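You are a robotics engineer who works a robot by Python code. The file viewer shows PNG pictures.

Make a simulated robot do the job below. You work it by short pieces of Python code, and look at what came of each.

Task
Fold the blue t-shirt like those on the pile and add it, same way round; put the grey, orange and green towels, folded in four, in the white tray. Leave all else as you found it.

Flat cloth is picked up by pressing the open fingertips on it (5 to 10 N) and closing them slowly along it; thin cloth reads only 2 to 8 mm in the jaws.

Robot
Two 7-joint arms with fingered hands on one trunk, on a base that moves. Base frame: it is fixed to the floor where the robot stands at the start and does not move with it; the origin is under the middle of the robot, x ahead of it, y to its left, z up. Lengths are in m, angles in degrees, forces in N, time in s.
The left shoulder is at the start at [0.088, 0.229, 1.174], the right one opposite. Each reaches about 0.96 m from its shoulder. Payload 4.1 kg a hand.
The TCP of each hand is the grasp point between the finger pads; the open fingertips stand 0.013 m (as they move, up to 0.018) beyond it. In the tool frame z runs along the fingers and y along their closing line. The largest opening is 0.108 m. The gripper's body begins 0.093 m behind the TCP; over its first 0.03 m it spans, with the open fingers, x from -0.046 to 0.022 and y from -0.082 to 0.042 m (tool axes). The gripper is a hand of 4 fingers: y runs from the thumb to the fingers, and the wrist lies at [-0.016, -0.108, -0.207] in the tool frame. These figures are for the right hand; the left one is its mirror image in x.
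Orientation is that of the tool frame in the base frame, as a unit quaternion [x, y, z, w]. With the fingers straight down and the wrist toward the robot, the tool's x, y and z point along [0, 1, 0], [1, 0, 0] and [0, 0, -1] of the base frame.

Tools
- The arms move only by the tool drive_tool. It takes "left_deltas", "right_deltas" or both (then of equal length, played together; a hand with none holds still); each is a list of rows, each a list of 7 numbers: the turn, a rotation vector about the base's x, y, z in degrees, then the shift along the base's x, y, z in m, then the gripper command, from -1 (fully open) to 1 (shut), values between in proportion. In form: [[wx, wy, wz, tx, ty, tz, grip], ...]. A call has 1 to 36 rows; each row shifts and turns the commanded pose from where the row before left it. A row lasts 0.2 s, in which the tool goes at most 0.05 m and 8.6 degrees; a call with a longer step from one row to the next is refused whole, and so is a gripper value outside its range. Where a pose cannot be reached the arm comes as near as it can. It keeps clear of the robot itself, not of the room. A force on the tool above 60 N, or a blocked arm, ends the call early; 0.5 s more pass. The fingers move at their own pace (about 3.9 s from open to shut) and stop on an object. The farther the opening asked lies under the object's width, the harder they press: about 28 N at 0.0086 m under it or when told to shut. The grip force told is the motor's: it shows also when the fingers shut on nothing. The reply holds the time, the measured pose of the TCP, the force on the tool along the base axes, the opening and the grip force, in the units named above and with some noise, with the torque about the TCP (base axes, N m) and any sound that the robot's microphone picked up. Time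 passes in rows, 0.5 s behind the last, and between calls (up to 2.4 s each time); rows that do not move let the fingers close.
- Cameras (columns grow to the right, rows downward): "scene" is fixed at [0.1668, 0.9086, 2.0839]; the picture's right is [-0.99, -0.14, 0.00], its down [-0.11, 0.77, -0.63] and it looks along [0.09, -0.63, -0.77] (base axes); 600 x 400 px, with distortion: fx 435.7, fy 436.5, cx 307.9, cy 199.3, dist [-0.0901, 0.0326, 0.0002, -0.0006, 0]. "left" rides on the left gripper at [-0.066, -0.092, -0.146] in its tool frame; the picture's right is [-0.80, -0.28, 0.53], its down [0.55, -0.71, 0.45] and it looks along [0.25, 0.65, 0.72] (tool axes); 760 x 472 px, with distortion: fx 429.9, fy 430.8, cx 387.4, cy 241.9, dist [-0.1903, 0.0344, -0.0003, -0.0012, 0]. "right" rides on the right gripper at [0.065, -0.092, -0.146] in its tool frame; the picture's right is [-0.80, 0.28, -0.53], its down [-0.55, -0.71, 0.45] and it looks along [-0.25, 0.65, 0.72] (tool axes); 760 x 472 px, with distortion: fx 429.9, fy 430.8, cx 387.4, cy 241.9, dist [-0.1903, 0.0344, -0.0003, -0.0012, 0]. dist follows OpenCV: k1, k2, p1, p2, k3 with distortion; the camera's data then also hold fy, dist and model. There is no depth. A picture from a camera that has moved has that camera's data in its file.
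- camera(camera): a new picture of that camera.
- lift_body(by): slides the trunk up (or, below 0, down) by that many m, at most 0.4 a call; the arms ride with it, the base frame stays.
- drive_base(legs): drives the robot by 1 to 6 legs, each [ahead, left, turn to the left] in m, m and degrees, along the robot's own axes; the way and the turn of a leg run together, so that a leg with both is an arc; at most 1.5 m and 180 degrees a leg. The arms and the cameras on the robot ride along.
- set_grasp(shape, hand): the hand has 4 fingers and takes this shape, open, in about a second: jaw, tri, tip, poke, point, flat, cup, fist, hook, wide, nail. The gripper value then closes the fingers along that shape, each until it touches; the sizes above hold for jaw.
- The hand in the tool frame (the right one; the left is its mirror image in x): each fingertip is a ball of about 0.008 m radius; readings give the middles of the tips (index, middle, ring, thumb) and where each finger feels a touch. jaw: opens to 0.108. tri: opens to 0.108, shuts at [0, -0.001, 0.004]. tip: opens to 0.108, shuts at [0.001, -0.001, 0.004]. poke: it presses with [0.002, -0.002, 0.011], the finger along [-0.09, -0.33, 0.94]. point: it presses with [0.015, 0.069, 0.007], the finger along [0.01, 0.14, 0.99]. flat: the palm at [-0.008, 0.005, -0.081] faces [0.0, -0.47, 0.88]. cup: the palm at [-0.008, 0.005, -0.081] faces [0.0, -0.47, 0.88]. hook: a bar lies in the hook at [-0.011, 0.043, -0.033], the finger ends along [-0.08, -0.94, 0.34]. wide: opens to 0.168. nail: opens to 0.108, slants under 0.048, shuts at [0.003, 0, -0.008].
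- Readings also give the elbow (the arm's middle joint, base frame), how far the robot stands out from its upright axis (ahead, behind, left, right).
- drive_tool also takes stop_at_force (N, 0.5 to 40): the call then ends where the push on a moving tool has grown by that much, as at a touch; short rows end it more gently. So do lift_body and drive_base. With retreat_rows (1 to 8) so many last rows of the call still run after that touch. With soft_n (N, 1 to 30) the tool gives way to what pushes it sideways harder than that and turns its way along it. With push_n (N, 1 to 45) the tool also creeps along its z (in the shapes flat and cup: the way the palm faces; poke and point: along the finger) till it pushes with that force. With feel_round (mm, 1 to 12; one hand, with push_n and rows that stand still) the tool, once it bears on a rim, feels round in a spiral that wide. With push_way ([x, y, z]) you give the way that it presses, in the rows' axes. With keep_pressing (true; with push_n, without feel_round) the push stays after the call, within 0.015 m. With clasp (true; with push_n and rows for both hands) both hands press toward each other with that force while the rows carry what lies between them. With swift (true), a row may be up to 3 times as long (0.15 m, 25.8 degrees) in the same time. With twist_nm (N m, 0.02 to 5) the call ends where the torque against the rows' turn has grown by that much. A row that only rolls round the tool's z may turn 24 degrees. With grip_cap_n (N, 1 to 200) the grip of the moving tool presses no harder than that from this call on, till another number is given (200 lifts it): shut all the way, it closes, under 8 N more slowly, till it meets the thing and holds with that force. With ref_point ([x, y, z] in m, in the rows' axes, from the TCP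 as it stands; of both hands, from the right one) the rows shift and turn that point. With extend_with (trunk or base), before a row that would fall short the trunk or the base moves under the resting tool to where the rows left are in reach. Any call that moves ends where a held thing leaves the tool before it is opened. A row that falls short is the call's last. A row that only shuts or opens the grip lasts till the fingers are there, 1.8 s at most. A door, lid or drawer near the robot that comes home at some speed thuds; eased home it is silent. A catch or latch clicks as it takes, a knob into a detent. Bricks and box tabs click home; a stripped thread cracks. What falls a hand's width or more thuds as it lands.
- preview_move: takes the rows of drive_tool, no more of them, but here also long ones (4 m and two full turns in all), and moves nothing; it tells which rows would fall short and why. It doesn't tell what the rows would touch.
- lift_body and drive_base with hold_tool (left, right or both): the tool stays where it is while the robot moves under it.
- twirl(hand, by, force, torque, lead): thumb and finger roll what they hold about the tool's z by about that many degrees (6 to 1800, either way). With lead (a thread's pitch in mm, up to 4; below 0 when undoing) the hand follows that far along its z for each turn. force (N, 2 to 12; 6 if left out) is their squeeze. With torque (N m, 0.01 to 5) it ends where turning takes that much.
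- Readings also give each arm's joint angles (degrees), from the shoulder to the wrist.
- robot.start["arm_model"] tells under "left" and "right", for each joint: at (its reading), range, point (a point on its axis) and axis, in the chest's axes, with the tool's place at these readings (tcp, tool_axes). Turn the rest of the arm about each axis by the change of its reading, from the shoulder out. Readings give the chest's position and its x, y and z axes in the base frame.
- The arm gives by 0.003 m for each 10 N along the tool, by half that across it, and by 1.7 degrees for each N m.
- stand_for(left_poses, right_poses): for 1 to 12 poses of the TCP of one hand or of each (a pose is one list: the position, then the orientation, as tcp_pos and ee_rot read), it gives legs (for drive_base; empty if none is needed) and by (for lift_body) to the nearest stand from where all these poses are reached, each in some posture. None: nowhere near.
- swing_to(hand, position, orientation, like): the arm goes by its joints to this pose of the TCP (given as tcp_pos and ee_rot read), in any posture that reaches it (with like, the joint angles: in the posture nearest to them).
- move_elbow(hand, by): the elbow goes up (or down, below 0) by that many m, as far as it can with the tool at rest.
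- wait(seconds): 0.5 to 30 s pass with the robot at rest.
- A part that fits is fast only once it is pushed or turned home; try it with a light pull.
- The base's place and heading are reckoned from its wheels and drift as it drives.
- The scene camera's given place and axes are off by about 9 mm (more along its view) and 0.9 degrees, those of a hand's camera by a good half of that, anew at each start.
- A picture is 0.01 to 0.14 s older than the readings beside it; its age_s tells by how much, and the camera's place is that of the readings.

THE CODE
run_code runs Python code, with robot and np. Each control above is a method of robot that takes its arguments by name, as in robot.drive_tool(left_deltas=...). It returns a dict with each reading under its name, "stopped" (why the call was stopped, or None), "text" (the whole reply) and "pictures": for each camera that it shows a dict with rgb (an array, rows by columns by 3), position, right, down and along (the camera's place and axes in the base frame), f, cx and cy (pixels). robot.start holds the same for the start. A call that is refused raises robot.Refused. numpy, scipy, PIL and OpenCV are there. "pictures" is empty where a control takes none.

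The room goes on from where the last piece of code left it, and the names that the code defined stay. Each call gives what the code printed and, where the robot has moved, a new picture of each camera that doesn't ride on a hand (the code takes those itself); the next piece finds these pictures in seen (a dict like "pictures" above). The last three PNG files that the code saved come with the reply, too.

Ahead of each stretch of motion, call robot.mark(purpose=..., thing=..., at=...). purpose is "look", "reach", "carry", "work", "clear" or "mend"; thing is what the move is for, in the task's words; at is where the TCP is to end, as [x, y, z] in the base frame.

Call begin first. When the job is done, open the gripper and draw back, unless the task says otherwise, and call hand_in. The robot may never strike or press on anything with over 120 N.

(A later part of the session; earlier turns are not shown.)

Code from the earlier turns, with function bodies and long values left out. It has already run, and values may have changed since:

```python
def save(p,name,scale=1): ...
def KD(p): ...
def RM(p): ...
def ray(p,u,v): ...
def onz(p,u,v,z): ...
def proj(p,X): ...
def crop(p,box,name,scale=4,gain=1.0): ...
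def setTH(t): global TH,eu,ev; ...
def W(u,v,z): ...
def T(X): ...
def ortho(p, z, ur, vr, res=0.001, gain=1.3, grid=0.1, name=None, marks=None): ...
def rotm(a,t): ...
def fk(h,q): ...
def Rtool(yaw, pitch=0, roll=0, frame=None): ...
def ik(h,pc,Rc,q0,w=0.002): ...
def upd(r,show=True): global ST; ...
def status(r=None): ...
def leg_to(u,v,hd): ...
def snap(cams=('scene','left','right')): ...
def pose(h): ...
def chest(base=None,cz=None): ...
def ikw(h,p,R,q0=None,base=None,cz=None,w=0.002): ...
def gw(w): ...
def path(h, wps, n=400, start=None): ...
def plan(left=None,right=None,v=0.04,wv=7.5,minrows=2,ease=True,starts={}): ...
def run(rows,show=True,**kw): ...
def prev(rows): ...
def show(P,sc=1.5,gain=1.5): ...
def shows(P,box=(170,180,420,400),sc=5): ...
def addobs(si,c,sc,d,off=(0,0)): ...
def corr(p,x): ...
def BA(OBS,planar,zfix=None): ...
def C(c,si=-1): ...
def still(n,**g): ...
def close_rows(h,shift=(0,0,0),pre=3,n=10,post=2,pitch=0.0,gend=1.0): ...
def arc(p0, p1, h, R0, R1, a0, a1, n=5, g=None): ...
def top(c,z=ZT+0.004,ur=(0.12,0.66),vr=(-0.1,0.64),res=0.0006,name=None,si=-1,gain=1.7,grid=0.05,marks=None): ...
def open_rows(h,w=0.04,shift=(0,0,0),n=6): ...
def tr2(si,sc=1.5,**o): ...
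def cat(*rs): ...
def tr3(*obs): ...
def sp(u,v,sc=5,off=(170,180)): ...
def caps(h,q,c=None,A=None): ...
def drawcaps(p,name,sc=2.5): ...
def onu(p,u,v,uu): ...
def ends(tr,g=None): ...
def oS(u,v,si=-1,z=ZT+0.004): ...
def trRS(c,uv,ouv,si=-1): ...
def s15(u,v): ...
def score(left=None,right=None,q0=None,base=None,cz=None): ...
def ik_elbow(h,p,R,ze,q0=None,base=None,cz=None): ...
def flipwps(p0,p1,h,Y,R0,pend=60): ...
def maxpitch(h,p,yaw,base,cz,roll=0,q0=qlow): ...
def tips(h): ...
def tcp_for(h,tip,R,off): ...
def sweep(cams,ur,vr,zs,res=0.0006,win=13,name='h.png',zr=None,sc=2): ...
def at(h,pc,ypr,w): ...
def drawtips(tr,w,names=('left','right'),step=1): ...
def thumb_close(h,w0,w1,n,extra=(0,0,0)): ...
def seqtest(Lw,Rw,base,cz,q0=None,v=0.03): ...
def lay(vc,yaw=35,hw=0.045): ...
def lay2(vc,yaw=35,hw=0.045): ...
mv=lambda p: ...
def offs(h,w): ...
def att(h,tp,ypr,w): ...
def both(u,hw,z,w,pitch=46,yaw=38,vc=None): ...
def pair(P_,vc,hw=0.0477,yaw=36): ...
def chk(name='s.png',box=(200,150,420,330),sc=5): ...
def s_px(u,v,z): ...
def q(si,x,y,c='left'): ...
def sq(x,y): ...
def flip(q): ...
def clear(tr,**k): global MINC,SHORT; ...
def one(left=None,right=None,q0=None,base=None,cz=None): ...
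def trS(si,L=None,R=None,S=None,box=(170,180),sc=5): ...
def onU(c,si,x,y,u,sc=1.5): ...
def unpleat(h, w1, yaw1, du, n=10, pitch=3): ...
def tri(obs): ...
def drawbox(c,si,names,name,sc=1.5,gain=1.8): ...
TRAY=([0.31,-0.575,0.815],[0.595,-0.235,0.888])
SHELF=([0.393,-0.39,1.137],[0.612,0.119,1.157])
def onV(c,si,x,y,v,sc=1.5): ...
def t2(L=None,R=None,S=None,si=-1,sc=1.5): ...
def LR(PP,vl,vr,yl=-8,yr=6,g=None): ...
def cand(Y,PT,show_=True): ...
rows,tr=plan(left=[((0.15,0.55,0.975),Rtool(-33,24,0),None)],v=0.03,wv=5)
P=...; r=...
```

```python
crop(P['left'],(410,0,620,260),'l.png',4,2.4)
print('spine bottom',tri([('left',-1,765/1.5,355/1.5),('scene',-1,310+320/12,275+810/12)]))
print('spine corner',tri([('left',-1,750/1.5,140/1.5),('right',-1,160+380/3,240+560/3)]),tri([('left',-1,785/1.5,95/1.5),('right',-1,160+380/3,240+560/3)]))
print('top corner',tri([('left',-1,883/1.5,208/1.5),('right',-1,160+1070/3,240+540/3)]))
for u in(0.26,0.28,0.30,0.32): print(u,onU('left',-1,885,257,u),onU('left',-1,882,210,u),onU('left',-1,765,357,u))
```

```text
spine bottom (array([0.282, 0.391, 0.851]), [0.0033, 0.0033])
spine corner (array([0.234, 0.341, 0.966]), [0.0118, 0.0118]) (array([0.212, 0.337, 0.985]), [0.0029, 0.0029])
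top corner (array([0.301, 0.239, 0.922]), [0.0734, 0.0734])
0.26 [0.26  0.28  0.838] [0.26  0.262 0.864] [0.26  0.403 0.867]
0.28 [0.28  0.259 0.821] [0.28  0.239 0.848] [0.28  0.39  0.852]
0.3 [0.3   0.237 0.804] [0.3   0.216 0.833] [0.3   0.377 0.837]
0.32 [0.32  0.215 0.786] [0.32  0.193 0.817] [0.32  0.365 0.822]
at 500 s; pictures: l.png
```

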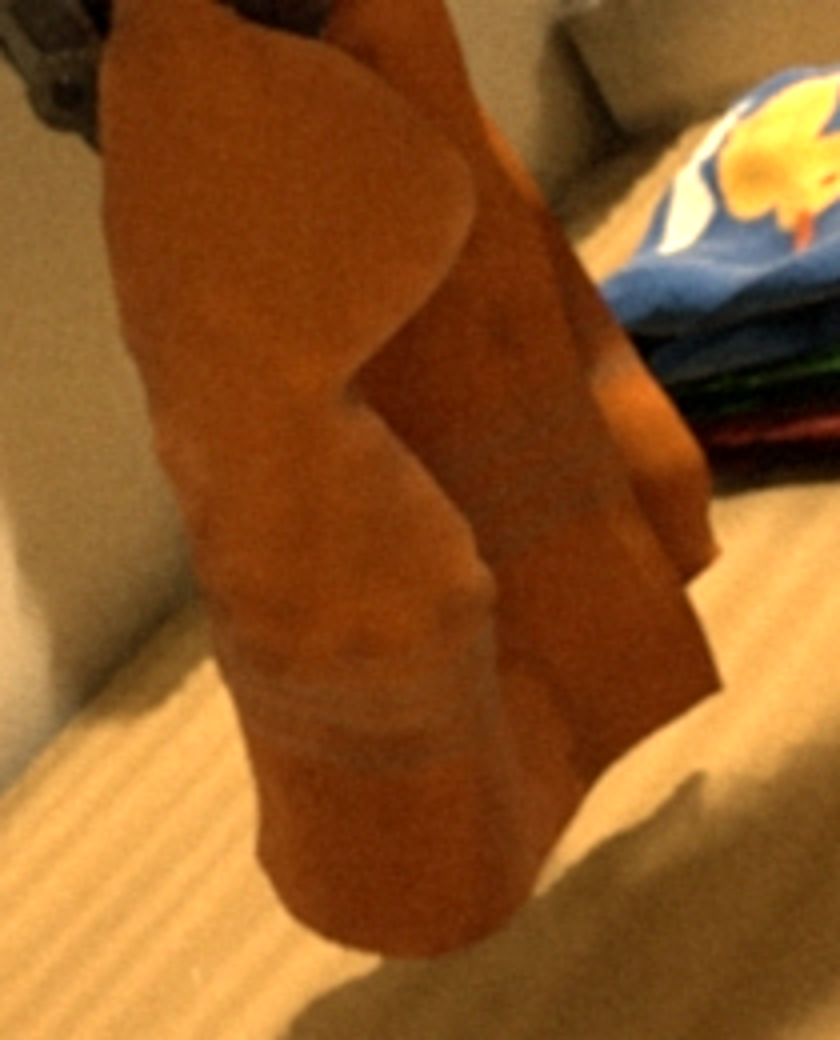

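```python
QRn=np.array([45,45,-30,110,-148,75,-140.])
seqA=[((0.29,-0.40,1.115),Rtool(5,20,0),None),((0.42,-0.478,1.115),Rtool(5,20,0),None),((0.515,-0.478,1.07),Rtool(5,22,0),None),((0.53,-0.478,1.0),Rtool(5,26,0),None),((0.46,-0.478,0.92),Rtool(4,26,0),None),((0.385,-0.478,0.862),Rtool(3,15,0),None)]
for b in((-0.30,-0.05),(-0.30,-0.12),(-0.30,-0.18)):
  for cz in(1.21,1.28):
    print(b,cz,end=' ');seqtest(None,seqA,(b[0],b[1],0),cz,q0={'right':QRn})
    print('   green',end=' ');one(left=((0.375,-0.19,1.155),(-12,40,0)),right=((0.375,-0.35,1.155),(8,40,0)),base=(b[0],b[1],0),cz=cz,q0={'left':np.array([88,60,-71,116,-155,62,-96.]),'right':np.array([68,48,-43,118,-162,83,-115.])})
```

```text
(-0.3, -0.05) 1.21 n 21 short {} {('right', 'shelf'): ((0.022), 'cam', 11), ('right', 'wall'): ((0.036), 'fing', 12), ('right', 'trayF'): ((0.039), 'palm', 20), ('right', 'trayR'): ((0.052), 'fing', 20)} {'right': array([  46.,   76.,  -62.,   87., -128.,   25., -138.])}
   green n 1 short {} {('left', 'shelf'): ((0.012), 'fing', 0), ('left', 'brk2'): ((0.049), 'fing', 0), ('right', 'shelf'): ((0.012), 'fing', 0), 'arms': ((0.044), 'cam', 'cam', 0)} {'left': array([  96.,   27.,  -71.,  100., -157.,   81.,  -93.]), 'right': array([  40.,   75.,  -19.,  116., -139.,   50., -133.])}
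(-0.3, -0.05) 1.28 n 21 short {} {('right', 'shelf'): ((0.022), 'cam', 11), ('right', 'wall'): ((0.037), 'fing', 12), ('right', 'trayF'): ((0.039), 'palm', 20), ('right', 'trayR'): ((0.052), 'fing', 20)} {'right': array([  35.,   68.,  -51.,   80., -132.,   23., -145.])}
   green n 1 short {} {('left', 'shelf'): ((0.012), 'fing', 0), ('left', 'brk2'): ((0.049), 'fing', 0), ('right', 'shelf'): ((0.012), 'fing', 0), 'arms': ((0.044), 'cam', 'cam', 0)} {'left': array([  93.,   25.,  -78.,  101., -163.,   81.,  -86.]), 'right': array([  42.,   78.,  -33.,  118., -153.,   44., -116.])}
(-0.3, -0.12) 1.21 n 21 short {} {('right', 'shelf'): ((0.023), 'cam', 11), ('right', 'wall'): ((0.036), 'fing', 12), ('right', 'trayF'): ((0.039), 'palm', 20), ('right', 'trayR'): ((0.052), 'fing', 20), ('right', 'mugs'): ((0.016), 'elbow', 20)} {'right': array([  24.,   54.,  -18.,   93., -139.,   50., -157.])}
   green n 1 short {} {('left', 'shelf'): ((0.012), 'fing', 0), ('left', 'brk2'): ((0.049), 'fing', 0), ('right', 'shelf'): ((0.012), 'fing', 0), 'arms': ((0.044), 'cam', 'cam', 0)} {'left': array([  94.,   38.,  -71.,  109., -156.,   79.,  -93.]), 'right': array([  51.,   69.,  -29.,  120., -147.,   60., -124.])}
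(-0.3, -0.12) 1.28 n 21 short {} {('right', 'shelf'): ((0.023), 'cam', 11), ('right', 'wall'): ((0.036), 'fing', 12), ('right', 'trayF'): ((0.039), 'palm', 20), ('right', 'trayR'): ((0.052), 'fing', 20)} {'right': array([  21.,   50.,  -21.,   87., -143.,   42., -159.])}
   green n 1 short {} {('left', 'shelf'): ((0.012), 'fing', 0), ('left', 'brk2'): ((0.049), 'fing', 0), ('right', 'shelf'): ((0.012), 'fing', 0), 'arms': ((0.044), 'cam', 'cam', 0)} {'left': array([  92.,   35.,  -80.,  109., -163.,   79.,  -85.]), 'right': array([  50.,   71.,  -40.,  122., -158.,   56., -112.])}
(-0.3, -0.18) 1.21 n 21 short {} {('right', 'shelf'): ((0.023), 'cam', 11), ('right', 'wall'): ((0.036), 'fing', 12), ('right', 'trayF'): ((0.039), 'palm', 20), ('right', 'trayR'): ((0.052), 'fing', 20), ('right', 'mugs'): ((-0.014), 'elbow', 20)} {'right': array([  26.,   49.,  -20.,   98., -147.,   57., -151.])}
   green n 1 short {} {('left', 'shelf'): ((0.012), 'fing', 0), ('left', 'brk2'): ((0.049), 'fing', 0), ('right', 'shelf'): ((0.012), 'fing', 0), 'arms': ((0.044), 'cam', 'cam', 0)} {'left': array([  92.,   46.,  -71.,  115., -156.,   76.,  -93.]), 'right': array([  59.,   63.,  -36.,  122., -152.,   69., -119.])}
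(-0.3, -0.18) 1.28 n 21 short {} {('right', 'shelf'): ((0.023), 'cam', 11), ('right', 'wall'): ((0.036), 'fing', 12), ('right', 'trayF'): ((0.039), 'palm', 20), ('right', 'trayR'): ((0.052), 'fing', 20), ('right', 'mugs'): ((0.033), 'elbow', 20)} {'right': array([  23.,   45.,  -23.,   92., -152.,   49., -152.])}
   green n 1 short {} {('left', 'shelf'): ((0.012), 'fing', 0), ('left', 'brk2'): ((0.049), 'fing', 0), ('right', 'shelf'): ((0.012), 'fing', 0), 'arms': ((0.044), 'cam', 'cam', 0)} {'left': array([  93.,   44.,  -84.,  115., -163.,   75.,  -81.]), 'right': array([  55.,   62.,  -43.,  123., -162.,   65., -112.])}
at 500 s; pictures: none, as the robot has not moved
```

```python
robot.mark(purpose='carry',thing='orange towel',at=list(W(0.282,-0.26,1.118)))
rows,tr=plan(right=[((0.225,0.28,1.10),Rtool(16,20,0),None),((0.19,0.18,1.122),Rtool(10,20,0),None)],left=[((0.14,0.50,1.0),Rtool(-33,26,0),None),((0.13,0.45,1.02),Rtool(-33,28,0),None)],v=0.025,wv=5)
clear(tr);r=prev(rows)
if 'every row' in r['text'] and MINC>0.02:
    r=run(rows)
    if not r['stopped']:
        r=robot.drive_base(legs=[leg_to(-0.30,-0.05,17.6)]);upd(r)
        P=snap();drawbox('left',-1,[TRAY,SHELF],'l.png');drawbox('right',-1,[TRAY,SHELF],'r.png');shows(P,box=(190,60,400,240),sc=5)
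```

```text
n 11 short {} {} {'left': array([  42.,   53.,  -35.,  137., -146.,   66., -133.]), 'right': array([  45.,   55.,  -10.,  127., -132.,   91., -140.])}
10 rows; every row is in reach
left fingertips at the last pose, as now bent (base frame): [[0.016, 0.453, 1.032], [0.021, 0.47, 1.032], [0.023, 0.487, 1.036], [-0.038, 0.479, 1.002]]
right fingertips at the last pose, as now bent (base frame): [[0.131, 0.242, 1.121], [0.142, 0.226, 1.123], [0.145, 0.209, 1.125], [0.116, 0.224, 1.115]]
t=503.6 stopped=None
 L uvz=[0.1304 0.4501 1.0206] w=0.0490 gf=0.0 F=[-1.3 -0.8 -1.1] q=[  42   53  -34  137 -146   67 -134] elb=[-0.07  0.89  1.07]
 R uvz=[0.1893 0.18   1.1224] w=0.0070 gf=15.7 F=[ 0.4  0.1 -0.6] q=[  45   55  -10  128 -132   92 -139] elb=[-0.07 -0.13  1.1 ]
 base uv=[-0.392  0.387] hd=17.7 chest z=1.210
t=507.0 stopped=None
 L uvz=[0.22   0.0068 1.02  ] w=0.0490 gf=0.2 F=[-2.3 -0.7 -2.4] q=[  42   53  -34  137 -146   66 -134] elb=[0.02 0.45 1.07]
 R uvz=[ 0.2787 -0.2635  1.1226] w=0.0070 gf=16.3 F=[ 0.2  0.7 -1.6] q=[  45   55  -10  128 -131   91 -139] elb=[ 0.02 -0.57  1.1 ]
 base uv=[-0.301 -0.054] hd=17.5 chest z=1.210
snap 134
at 507 s; pictures: scene, l.png, r.png, s.png
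```

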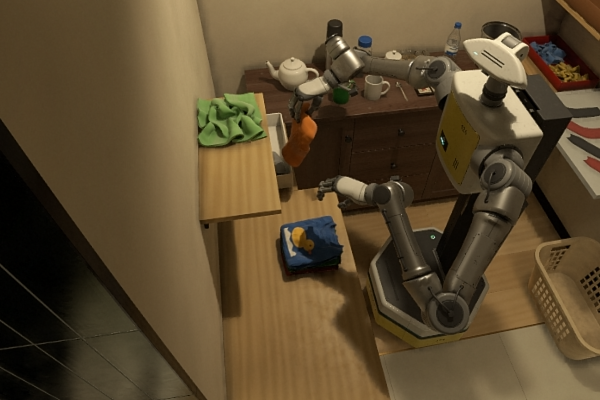

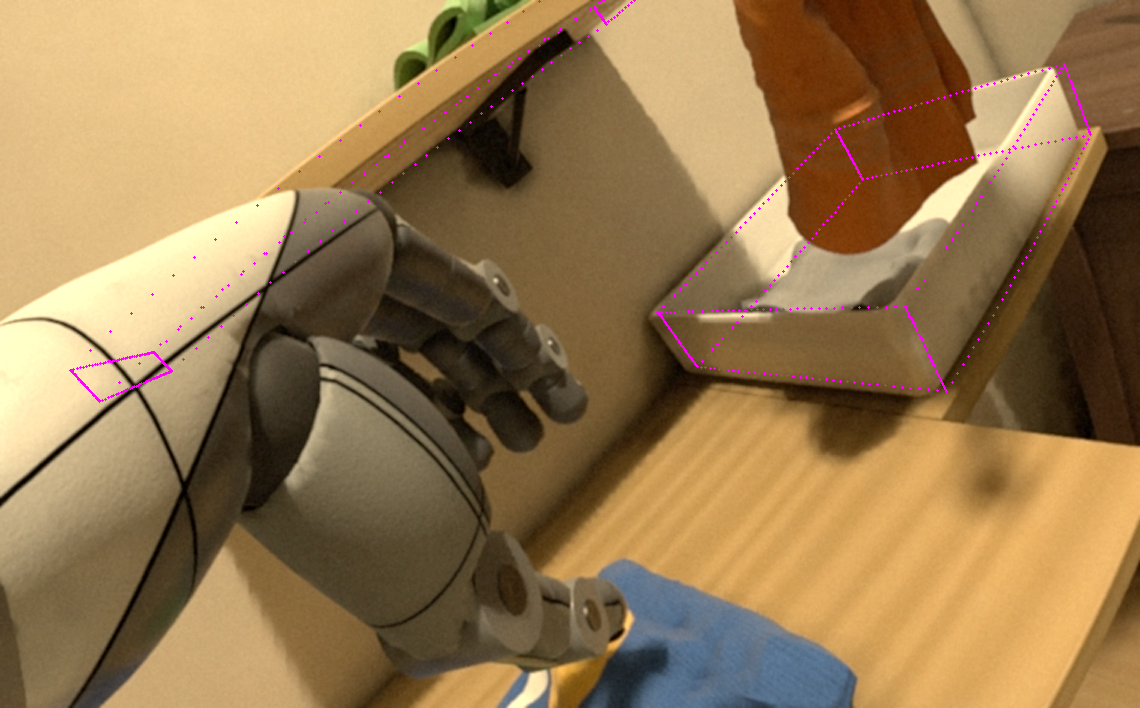

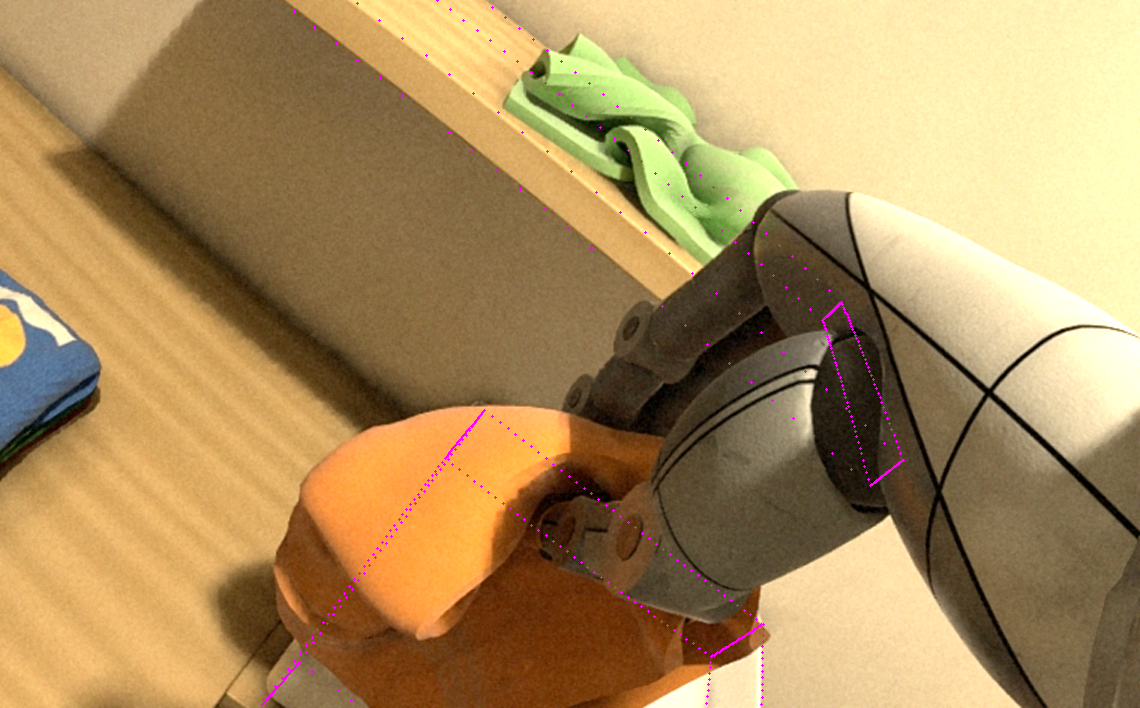

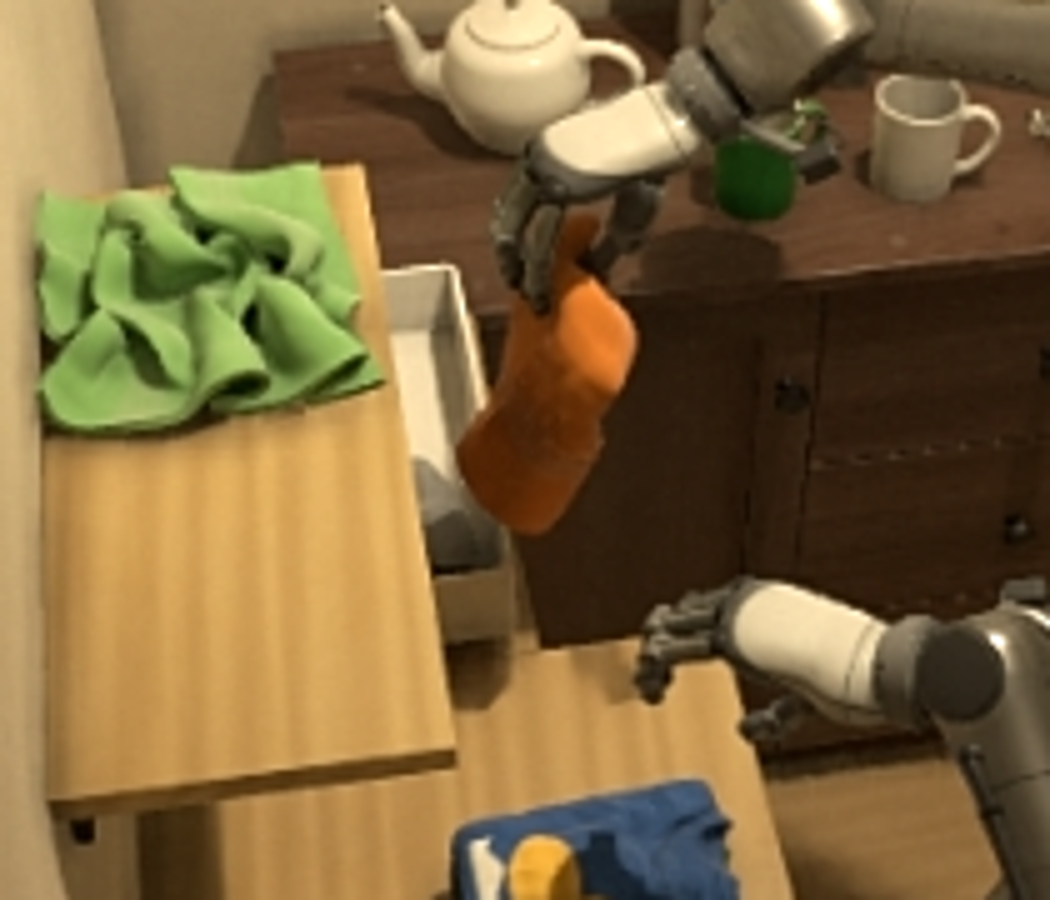

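```python
print('top corner',t2((973,117),(768,637)))
print('spine bottom',t2((850,252),None,(190+528/5,60+533/5)))
print('spine far',t2((792,212),None,(190+460/5,60+455/5)))
for u in(0.28,0.29,0.30,0.31): print(u,onU('left',-1,975,160,u))
print('tray FR',t2((1057,68),None,(190+457/5,60+266/5)),[T(onz(C('left',-1),x/1.5,y/1.5,0.888)).round(3) for x,y in((1057,68),(975,90),(910,308),(655,314))])
```

```text
top corner (array([ 0.403, -0.475,  0.946]), [0.0625, 0.0625])
spine bottom (array([ 0.309, -0.218,  0.947]), [0.0033, 0.0033])
spine far (array([ 0.354, -0.25 ,  0.978]), [0.0193, 0.0193])
0.28 [ 0.28  -0.321  0.934]
0.29 [ 0.29  -0.337  0.926]
0.3 [ 0.3   -0.353  0.918]
0.31 [ 0.31  -0.369  0.91 ]
tray FR (array([ 0.317, -0.584,  0.886]), [0.0047, 0.0047]) [array([ 0.314, -0.568,  0.888]), array([ 0.402, -0.568,  0.888]), array([ 0.305, -0.233,  0.888]), array([ 0.595, -0.232,  0.888])]
at 507 s; pictures: none, as the robot has not moved
```

```python
robot.mark(purpose='carry',thing='orange towel',at=list(W(0.385,-0.47,0.865)))
seqA=[((0.295,-0.41,1.122),Rtool(11,20,0),None),((0.40,-0.472,1.12),Rtool(12,20,0),None),((0.49,-0.472,1.075),Rtool(12,21,0),None),((0.52,-0.471,1.025),Rtool(11,23,0),None),((0.516,-0.47,0.988),Rtool(9,25,0),None),((0.48,-0.47,0.945),Rtool(7,25,0),None),((0.44,-0.47,0.908),Rtool(5,21,0),None)]
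rows,tr=plan(right=seqA,v=0.02,wv=4)
clear(tr);r=prev(rows)
if 'every row' in r['text'] and MINC>0.02:
    r=run(rows);P=snap();crop(P['left'],(420,0,760,290),'l.png',3.2,1.8);show({'right':P['right']},1.5,1.7)
```

```text
n 32 short {'right': ((0.005), (3.9), 22)} {('right', 'shelf'): ((0.027), 'cam', 22), ('right', 'wall'): ((0.048), 'fing', 23), ('right', 'towels'): ((0.058), 'palm', 21)} {'right': array([  54.,   74.,  -66.,   82., -127.,   21., -139.])}
31 rows; right hand would fall short: row 16, 17, 18, 19 (row 16: joint 7 at its end (1 is at the shoulder); short by 0.011 m and 1.0 degrees; another posture of the arm reaches the last pose; with extend_with the robot looks for a place from which the rows are in reach)
right fingertips at the last pose, as now bent (base frame): [[0.567, -0.303, 0.907], [0.577, -0.319, 0.909], [0.579, -0.337, 0.911], [0.551, -0.319, 0.9]]
at 508 s; pictures: scene
```

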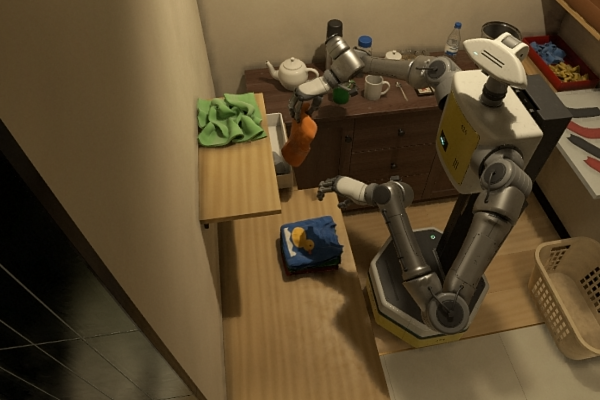

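```python
ok=False
for y,p in((6,28),(3,28),(0,30),(3,34)):
    seqA=[((0.295,-0.41,1.122),Rtool(y+3,p-4,0),None),((0.395,-0.474,1.118),Rtool(y,p,0),None),((0.48,-0.474,1.07),Rtool(y,p+2,0),None),((0.514,-0.472,1.02),Rtool(y,p+2,0),None),((0.511,-0.47,0.985),Rtool(y,p+1,0),None),((0.478,-0.47,0.944),Rtool(y,p-2,0),None),((0.44,-0.47,0.908),Rtool(3,21,0),None)]
    rows,tr=plan(right=seqA,v=0.02,wv=4)
    print(y,p);clear(tr);r=prev(rows)
    if 'every row' in r['text'] and MINC>0.02: ok=True;break
if ok:
    r=run(rows);P=snap();crop(P['left'],(420,0,760,290),'l.png',3.2,1.8);show({'right':P['right']},1.5,1.7)
```

```text
6 28
n 32 short {} {('right', 'shelf'): ((0.043), 'cam', 22), ('right', 'wall'): ((0.055), 'fing', 23)} {'right': array([  36.,   65.,  -34.,   82., -128.,   33., -156.])}
31 rows; every row is in reach
right fingertips at the last pose, as now bent (base frame): [[0.568, -0.303, 0.908], [0.577, -0.32, 0.909], [0.578, -0.337, 0.911], [0.551, -0.319, 0.901]]
t=516.3 stopped=None
 L uvz=[0.22   0.0062 1.02  ] w=0.0490 gf=0.1 F=[-3.   0.1 -1.6] q=[  42   53  -34  137 -146   66 -134] elb=[0.02 0.45 1.07]
 R uvz=[ 0.4404 -0.47    0.9081] w=0.0065 gf=15.8 F=[ 1.3 -0.6 -0.1] q=[  43   70  -47   84 -129   29 -146] elb=[-0.03 -0.62  1.14]
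 base uv=[-0.301 -0.054] hd=17.5 chest z=1.210
snap 135
at 516 s; pictures: scene, l.png, r.png
```

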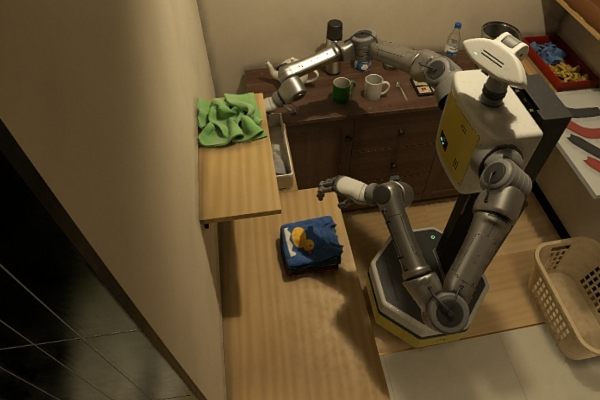

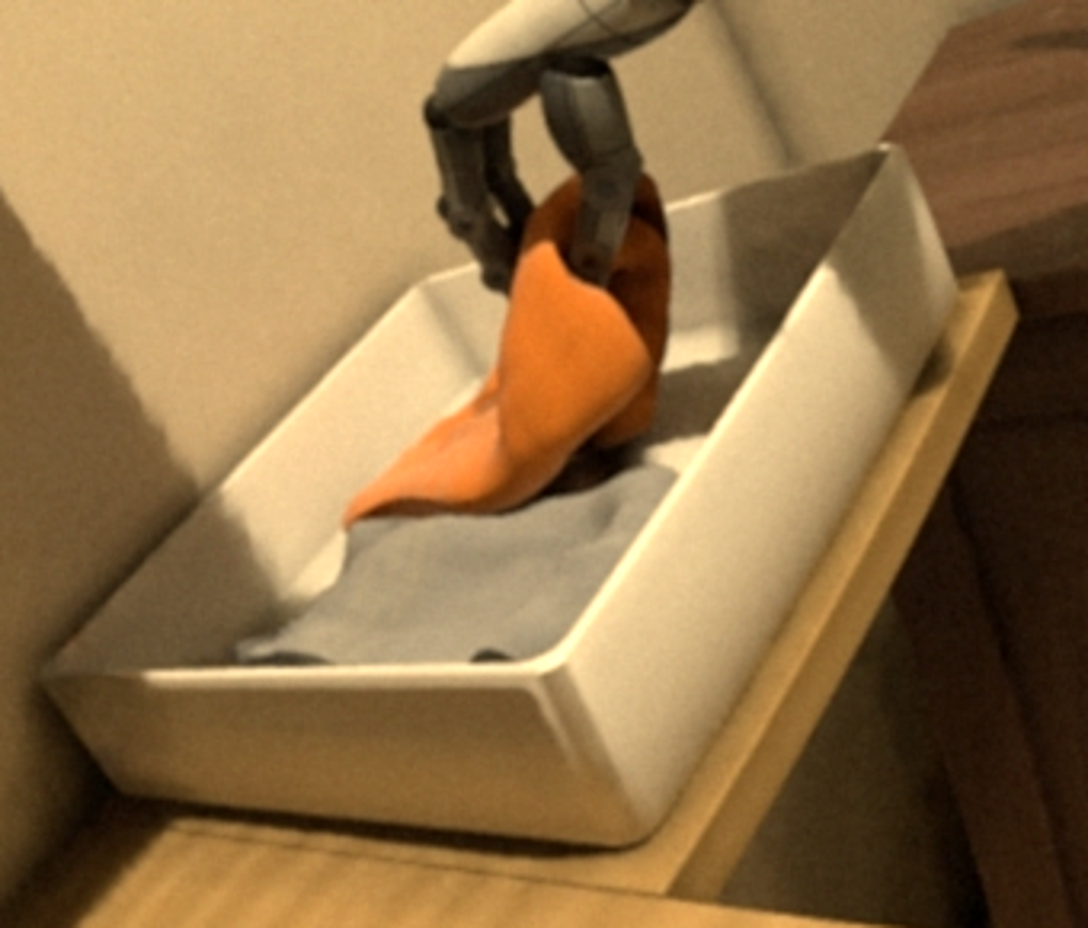

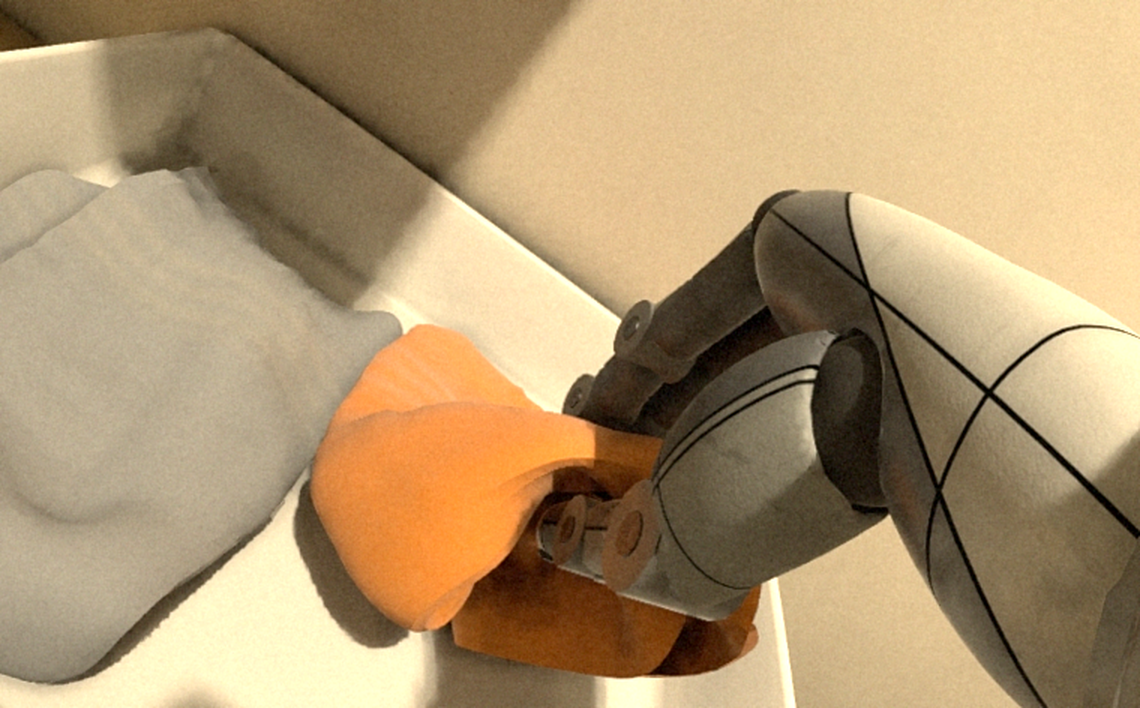

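```python
r0,tr0=plan(right=[((0.41,-0.472,0.884),Rtool(2,15,0),None),((0.385,-0.474,0.866),Rtool(1,8,0),None)],v=0.011,wv=3)
go=gw(0.04)
r1,tr1=plan(right=[((0.382,-0.474,0.864),Rtool(1,6,0),go)],minrows=7,ease=False,starts=ends(tr0,1))
for x in r1['right_deltas']: x[6]=go
r2,tr2_=plan(right=[((0.381,-0.474,0.90),Rtool(1,8,0),gw(0.044)),((0.37,-0.46,0.95),Rtool(1,17,0),gw(0.05))],v=0.02,wv=5,starts=ends(tr1,go))
rows=cat(r0,r1,r2)
tr={h:(np.r_[tr0[h][0],tr1[h][0],tr2_[h][0]],np.r_[tr0[h][1],tr1[h][1],tr2_[h][1]]) for h in tr0}
clear(tr);r=prev(rows)
if 'every row' in r['text'] and MINC>0.015:
    r=run(rows);P=snap();crop(P['left'],(420,0,760,290),'l.png',3.2,1.8);show({'right':P['right']},1.5,1.7);top('right',z=0.84,ur=(0.28,0.64),vr=(-0.62,-0.22),res=0.0004,gain=1.6)
```

```text
n 25 short {} {('right', 'trayF'): ((0.05), 'palm', 17), ('right', 'trayR'): ((0.055), 'fing', 17)} {'right': array([  41.,   79.,  -44.,  100., -130.,   40., -136.])}
22 rows; every row is in reach
right fingertips at the last pose, as now bent (base frame): [[0.498, -0.315, 0.949], [0.507, -0.332, 0.95], [0.508, -0.349, 0.952], [0.481, -0.33, 0.943]]
t=521.1 stopped=None
 L uvz=[0.22   0.0062 1.02  ] w=0.0490 gf=0.0 F=[-2.9  0.2 -1.6] q=[  42   53  -34  137 -146   66 -134] elb=[0.02 0.45 1.07]
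 R uvz=[ 0.37   -0.4592  0.9495] w=0.0490 gf=0.0 F=[ 2.7 -0.6 -1.8] q=[  41   80  -45  101 -131   40 -134] elb=[-0.07 -0.65  1.19]
 base uv=[-0.301 -0.054] hd=17.5 chest z=1.210
snap 136
at 521 s; pictures: scene, l.png, r.png, top_right.png
```

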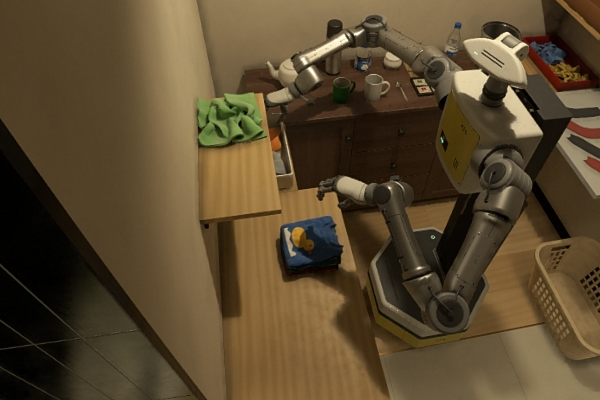

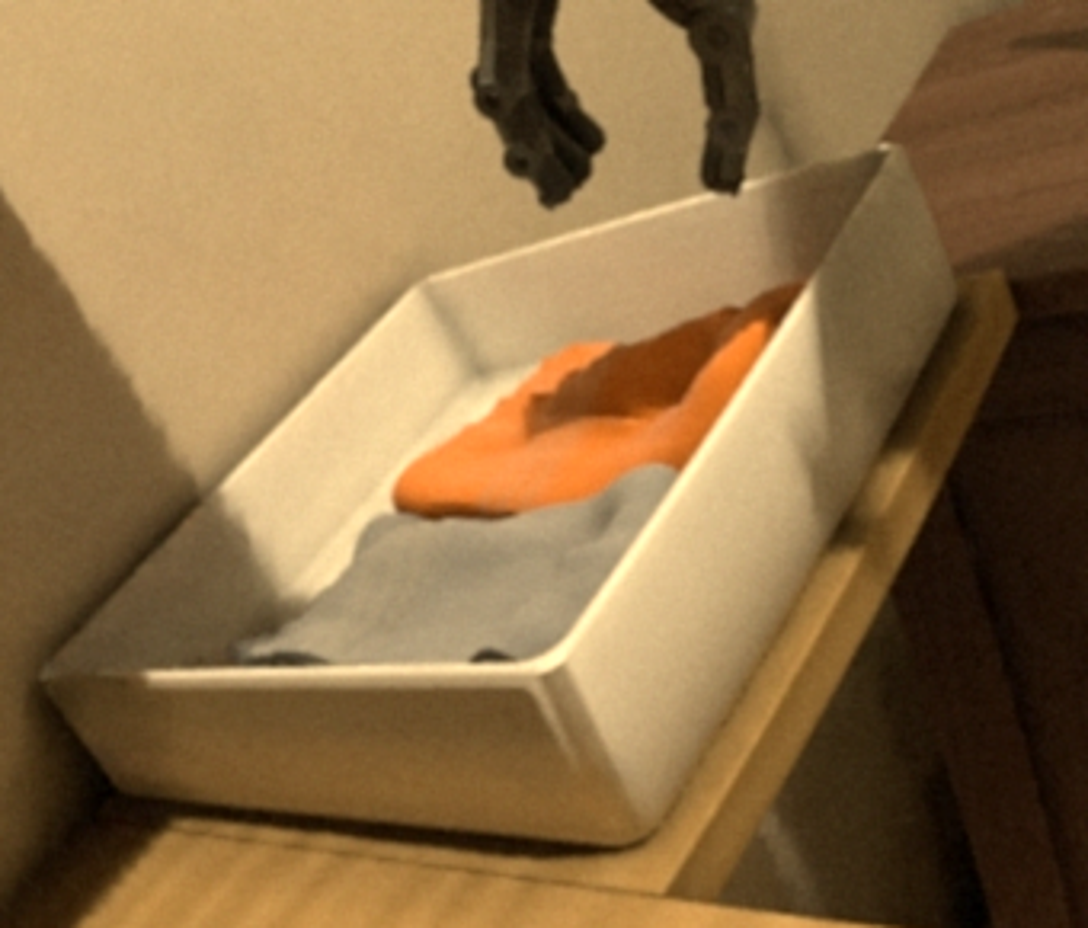

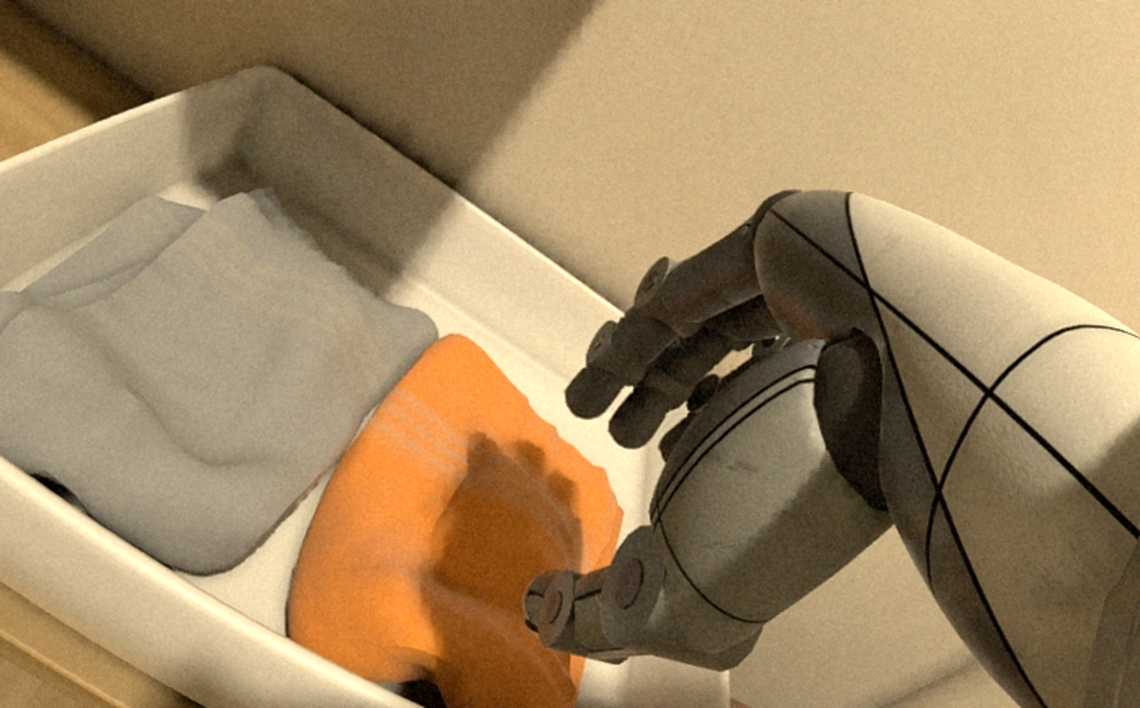

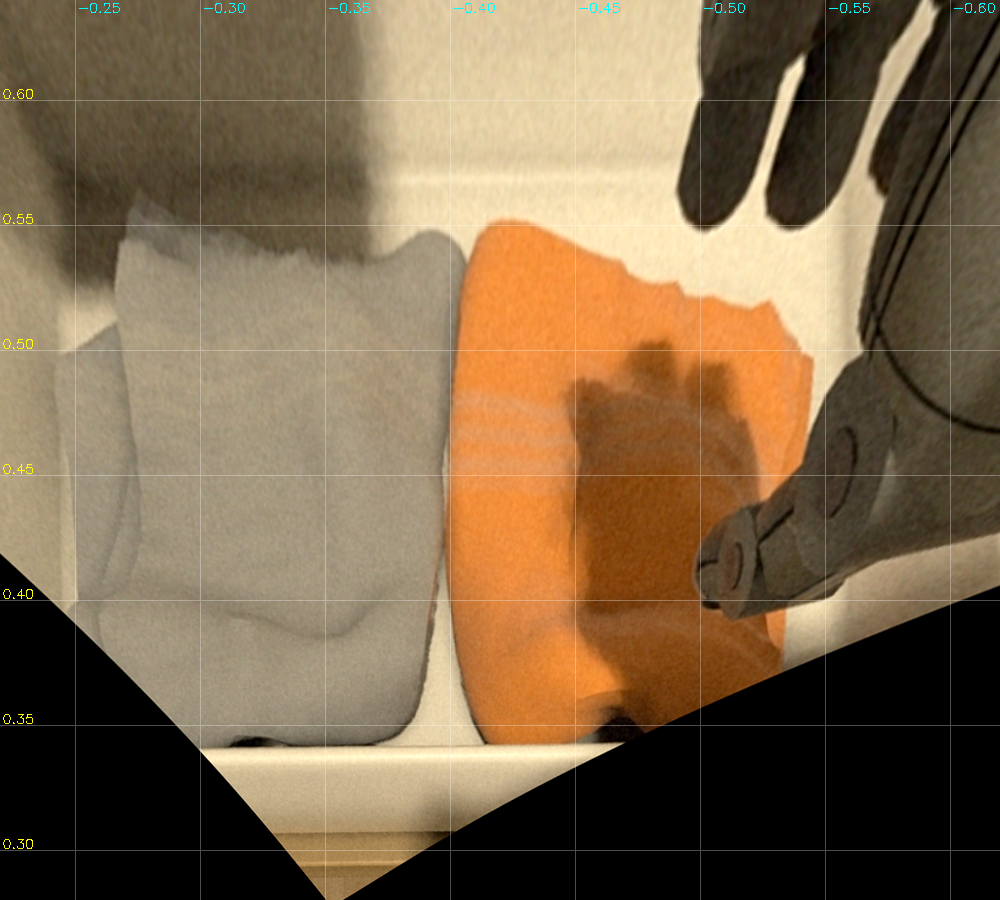

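```python
for nm,(x,y) in dict(or_top=(785,287),or_ridge=(760,325),or_mid=(600,420),or_far=(580,345),grey=(655,465)).items():
    X,Y_=(420+x/3.2)*1.5,y/3.2*1.5
    print(nm,[onV('left',-1,X,Y_,v) for v in ((-0.50,-0.53) if nm in('or_top','or_far') else (-0.43,-0.46) if nm!='grey' else (-0.35,-0.38))])
crop(P['scene'],(255,105,305,195),'s.png',10,1.5)
```

```text
or_top [array([ 0.36 , -0.5  ,  0.867]), array([ 0.377, -0.53 ,  0.853])]
or_ridge [array([ 0.336, -0.43 ,  0.885]), array([ 0.354, -0.46 ,  0.871])]
or_mid [array([ 0.424, -0.43 ,  0.857]), array([ 0.448, -0.46 ,  0.841])]
or_far [array([ 0.471, -0.5  ,  0.86 ]), array([ 0.494, -0.53 ,  0.847])]
grey [array([ 0.348, -0.35 ,  0.879]), array([ 0.371, -0.38 ,  0.861])]
at 521 s; pictures: s.png
```

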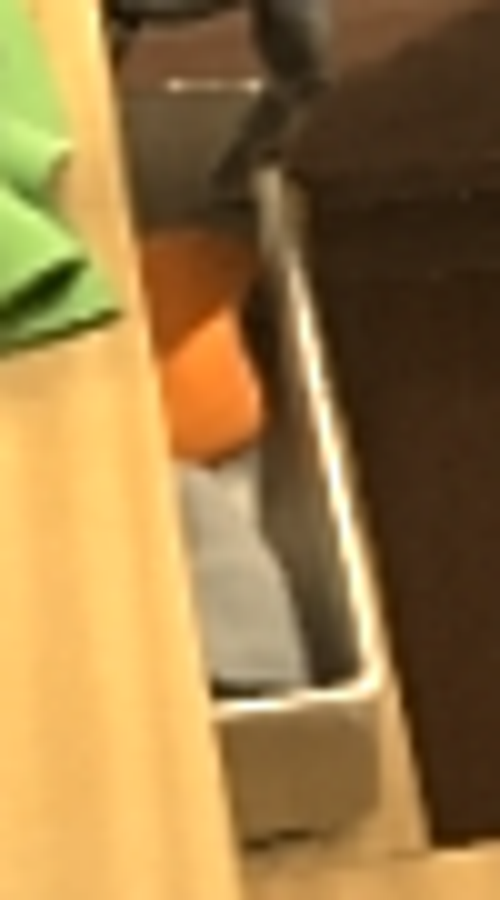

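```python
robot.mark(purpose='reach',thing='green towel',at=list(W(0.35,-0.37,1.228)))
g=gw(0.058)
rows,tr=plan(right=[((0.32,-0.445,1.03),Rtool(2,25,0),g),((0.30,-0.41,1.14),Rtool(3,31,0),g),((0.31,-0.38,1.21),Rtool(4,34,0),g),((0.35,-0.37,1.228),Rtool(4,35,0),g)],
             left=[((0.24,-0.04,1.08),Rtool(-27,30,0),g),((0.275,-0.10,1.15),Rtool(-20,32,0),g),((0.31,-0.15,1.21),Rtool(-14,34,0),g),((0.35,-0.17,1.228),Rtool(-11,35,0),g)],v=0.035,wv=6)
clear(tr);r=prev(rows)
if MINC>0.015 and 'every row' in r['text'] and not SHORT:
    r=run(rows);P=snap();show(P,1.5,1.3);top('scene',z=1.168,ur=(0.3,0.66),vr=(-0.48,-0.06),res=0.0004,gain=1.3)
```

```text
n 13 short {} {} {'left': array([  80.,   21.,  -37.,  105., -162.,   97., -125.]), 'right': array([  58.,   86.,  -30.,  116., -126.,   57., -129.])}
12 rows; every row is in reach
left fingertips at the last pose, as now bent (base frame): [[0.415, -0.06, 1.244], [0.413, -0.042, 1.244], [0.409, -0.026, 1.247], [0.36, -0.055, 1.207]]
right fingertips at the last pose, as now bent (base frame): [[0.469, -0.228, 1.244], [0.476, -0.245, 1.244], [0.481, -0.262, 1.247], [0.423, -0.259, 1.207]]
t=524.5 stopped=None
 L uvz=[ 0.3507 -0.1686  1.2269] w=0.0574 gf=0.1 F=[-1.5  0.1 -2.3] q=[  91   29  -51  104 -151   92 -111] elb=[0.17 0.22 1.27]
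 R uvz=[ 0.3508 -0.3704  1.2284] w=0.0572 gf=0.2 F=[ 0.8 -0.2 -0.2] q=[  58   86  -29  116 -125   57 -129] elb=[-0.07 -0.65  1.27]
 base uv=[-0.301 -0.054] hd=17.5 chest z=1.208
snap 137
at 525 s; pictures: scene, l.png, r.png, top_scene.png
```

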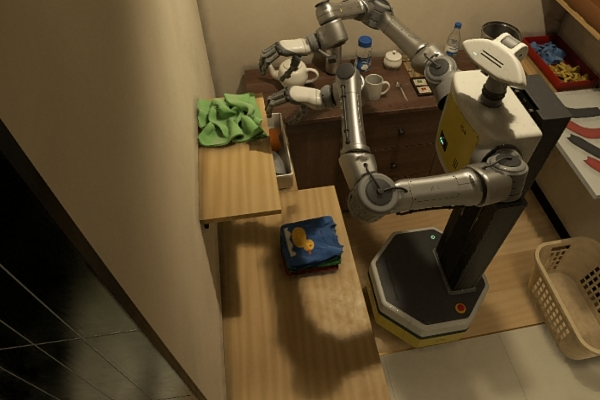

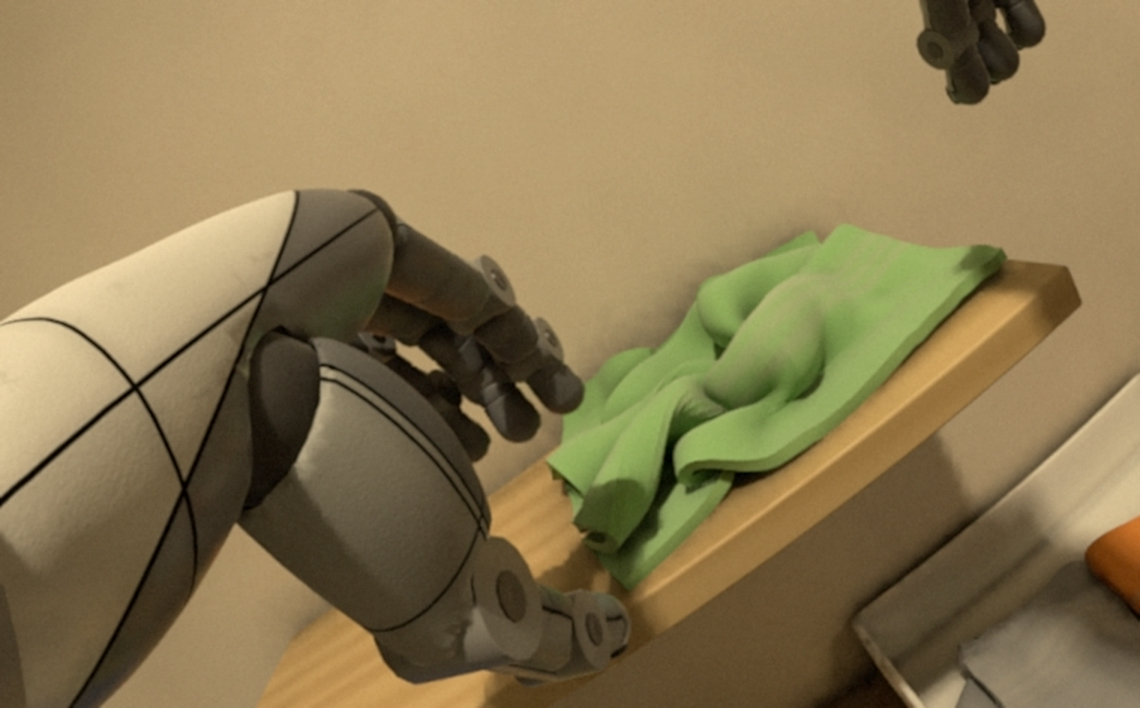

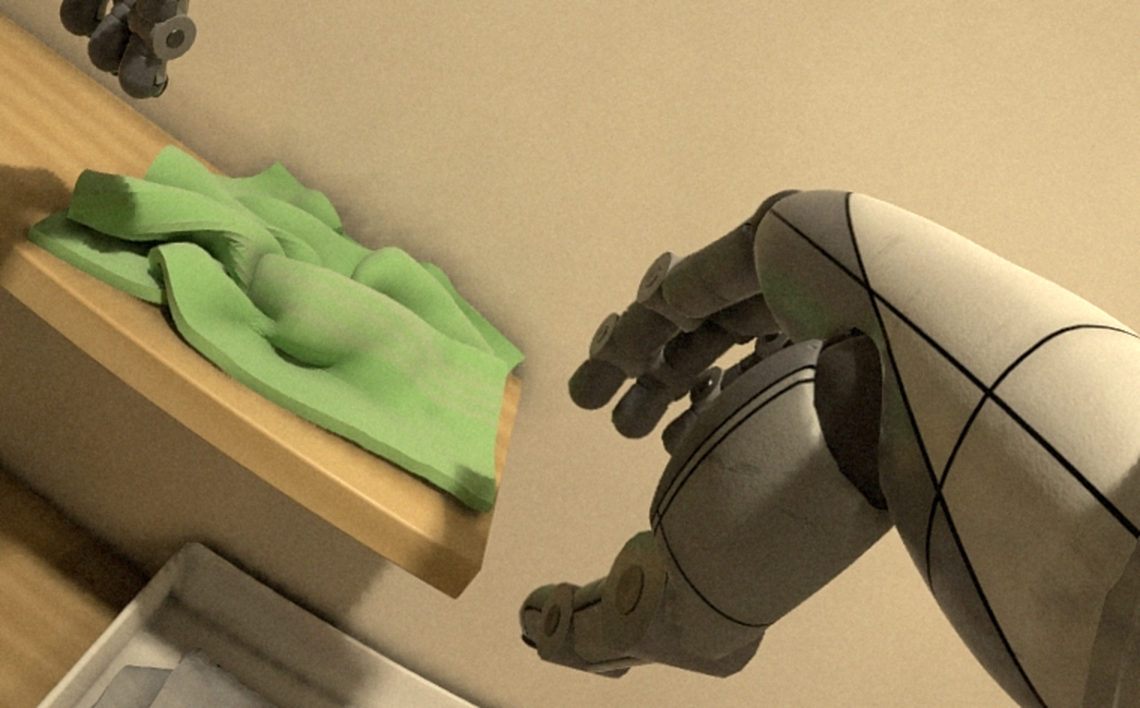

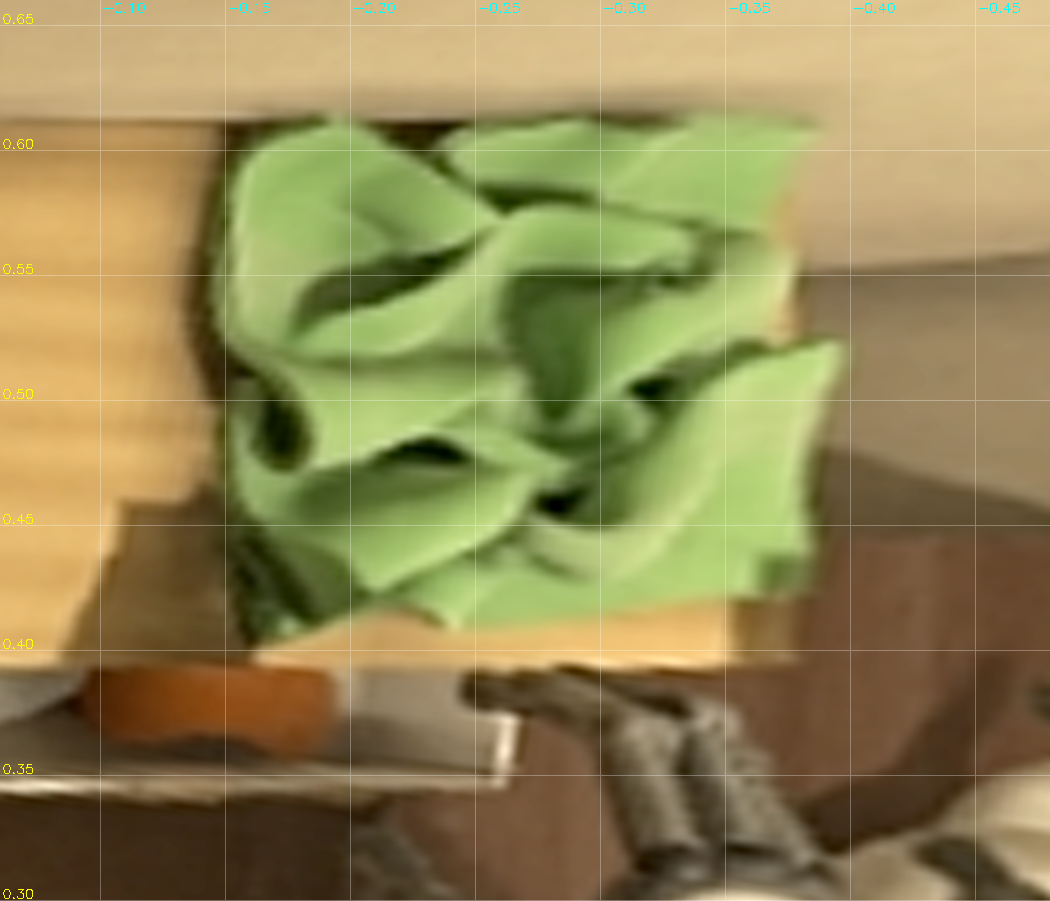

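```python
print('Lcorner',t2((629,586),(30,235)))
print('flat right end',t2((733,477),(164,298)))
print('roll top-left',t2((575,524),(82,172)))
print('roll low-left',t2((612,548),(70,214)))
print('pleat top',t2((680,455),(158,250)))
print('Rcorner',t2((1003,252),(490,505)))
print('R edge mid',t2((860,395),(290,400)))
print('shelf corner',t2((1067,266),(448,556)))
crop(P['left'],(340,250,520,420),'l.png',6,1.6);crop(P['right'],(0,80,200,250),'r.png',6,1.5)
```

```text
Lcorner (array([ 0.403, -0.152,  1.158]), [0.0009, 0.0009])
flat right end (array([ 0.416, -0.211,  1.165]), [0.0004, 0.0004])
roll top-left (array([ 0.428, -0.146,  1.182]), [0.0013, 0.0013])
roll low-left (array([ 0.422, -0.153,  1.166]), [0.0011, 0.0011])
pleat top (array([ 0.418, -0.199,  1.182]), [0.0033, 0.0033])
Rcorner (array([ 0.426, -0.366,  1.165]), [0.0, 0.0])
R edge mid (array([ 0.422, -0.274,  1.157]), [0.0002, 0.0002])
shelf corner (array([ 0.372, -0.354,  1.17 ]), [0.0012, 0.0012])
at 525 s; pictures: l.png, r.png
```

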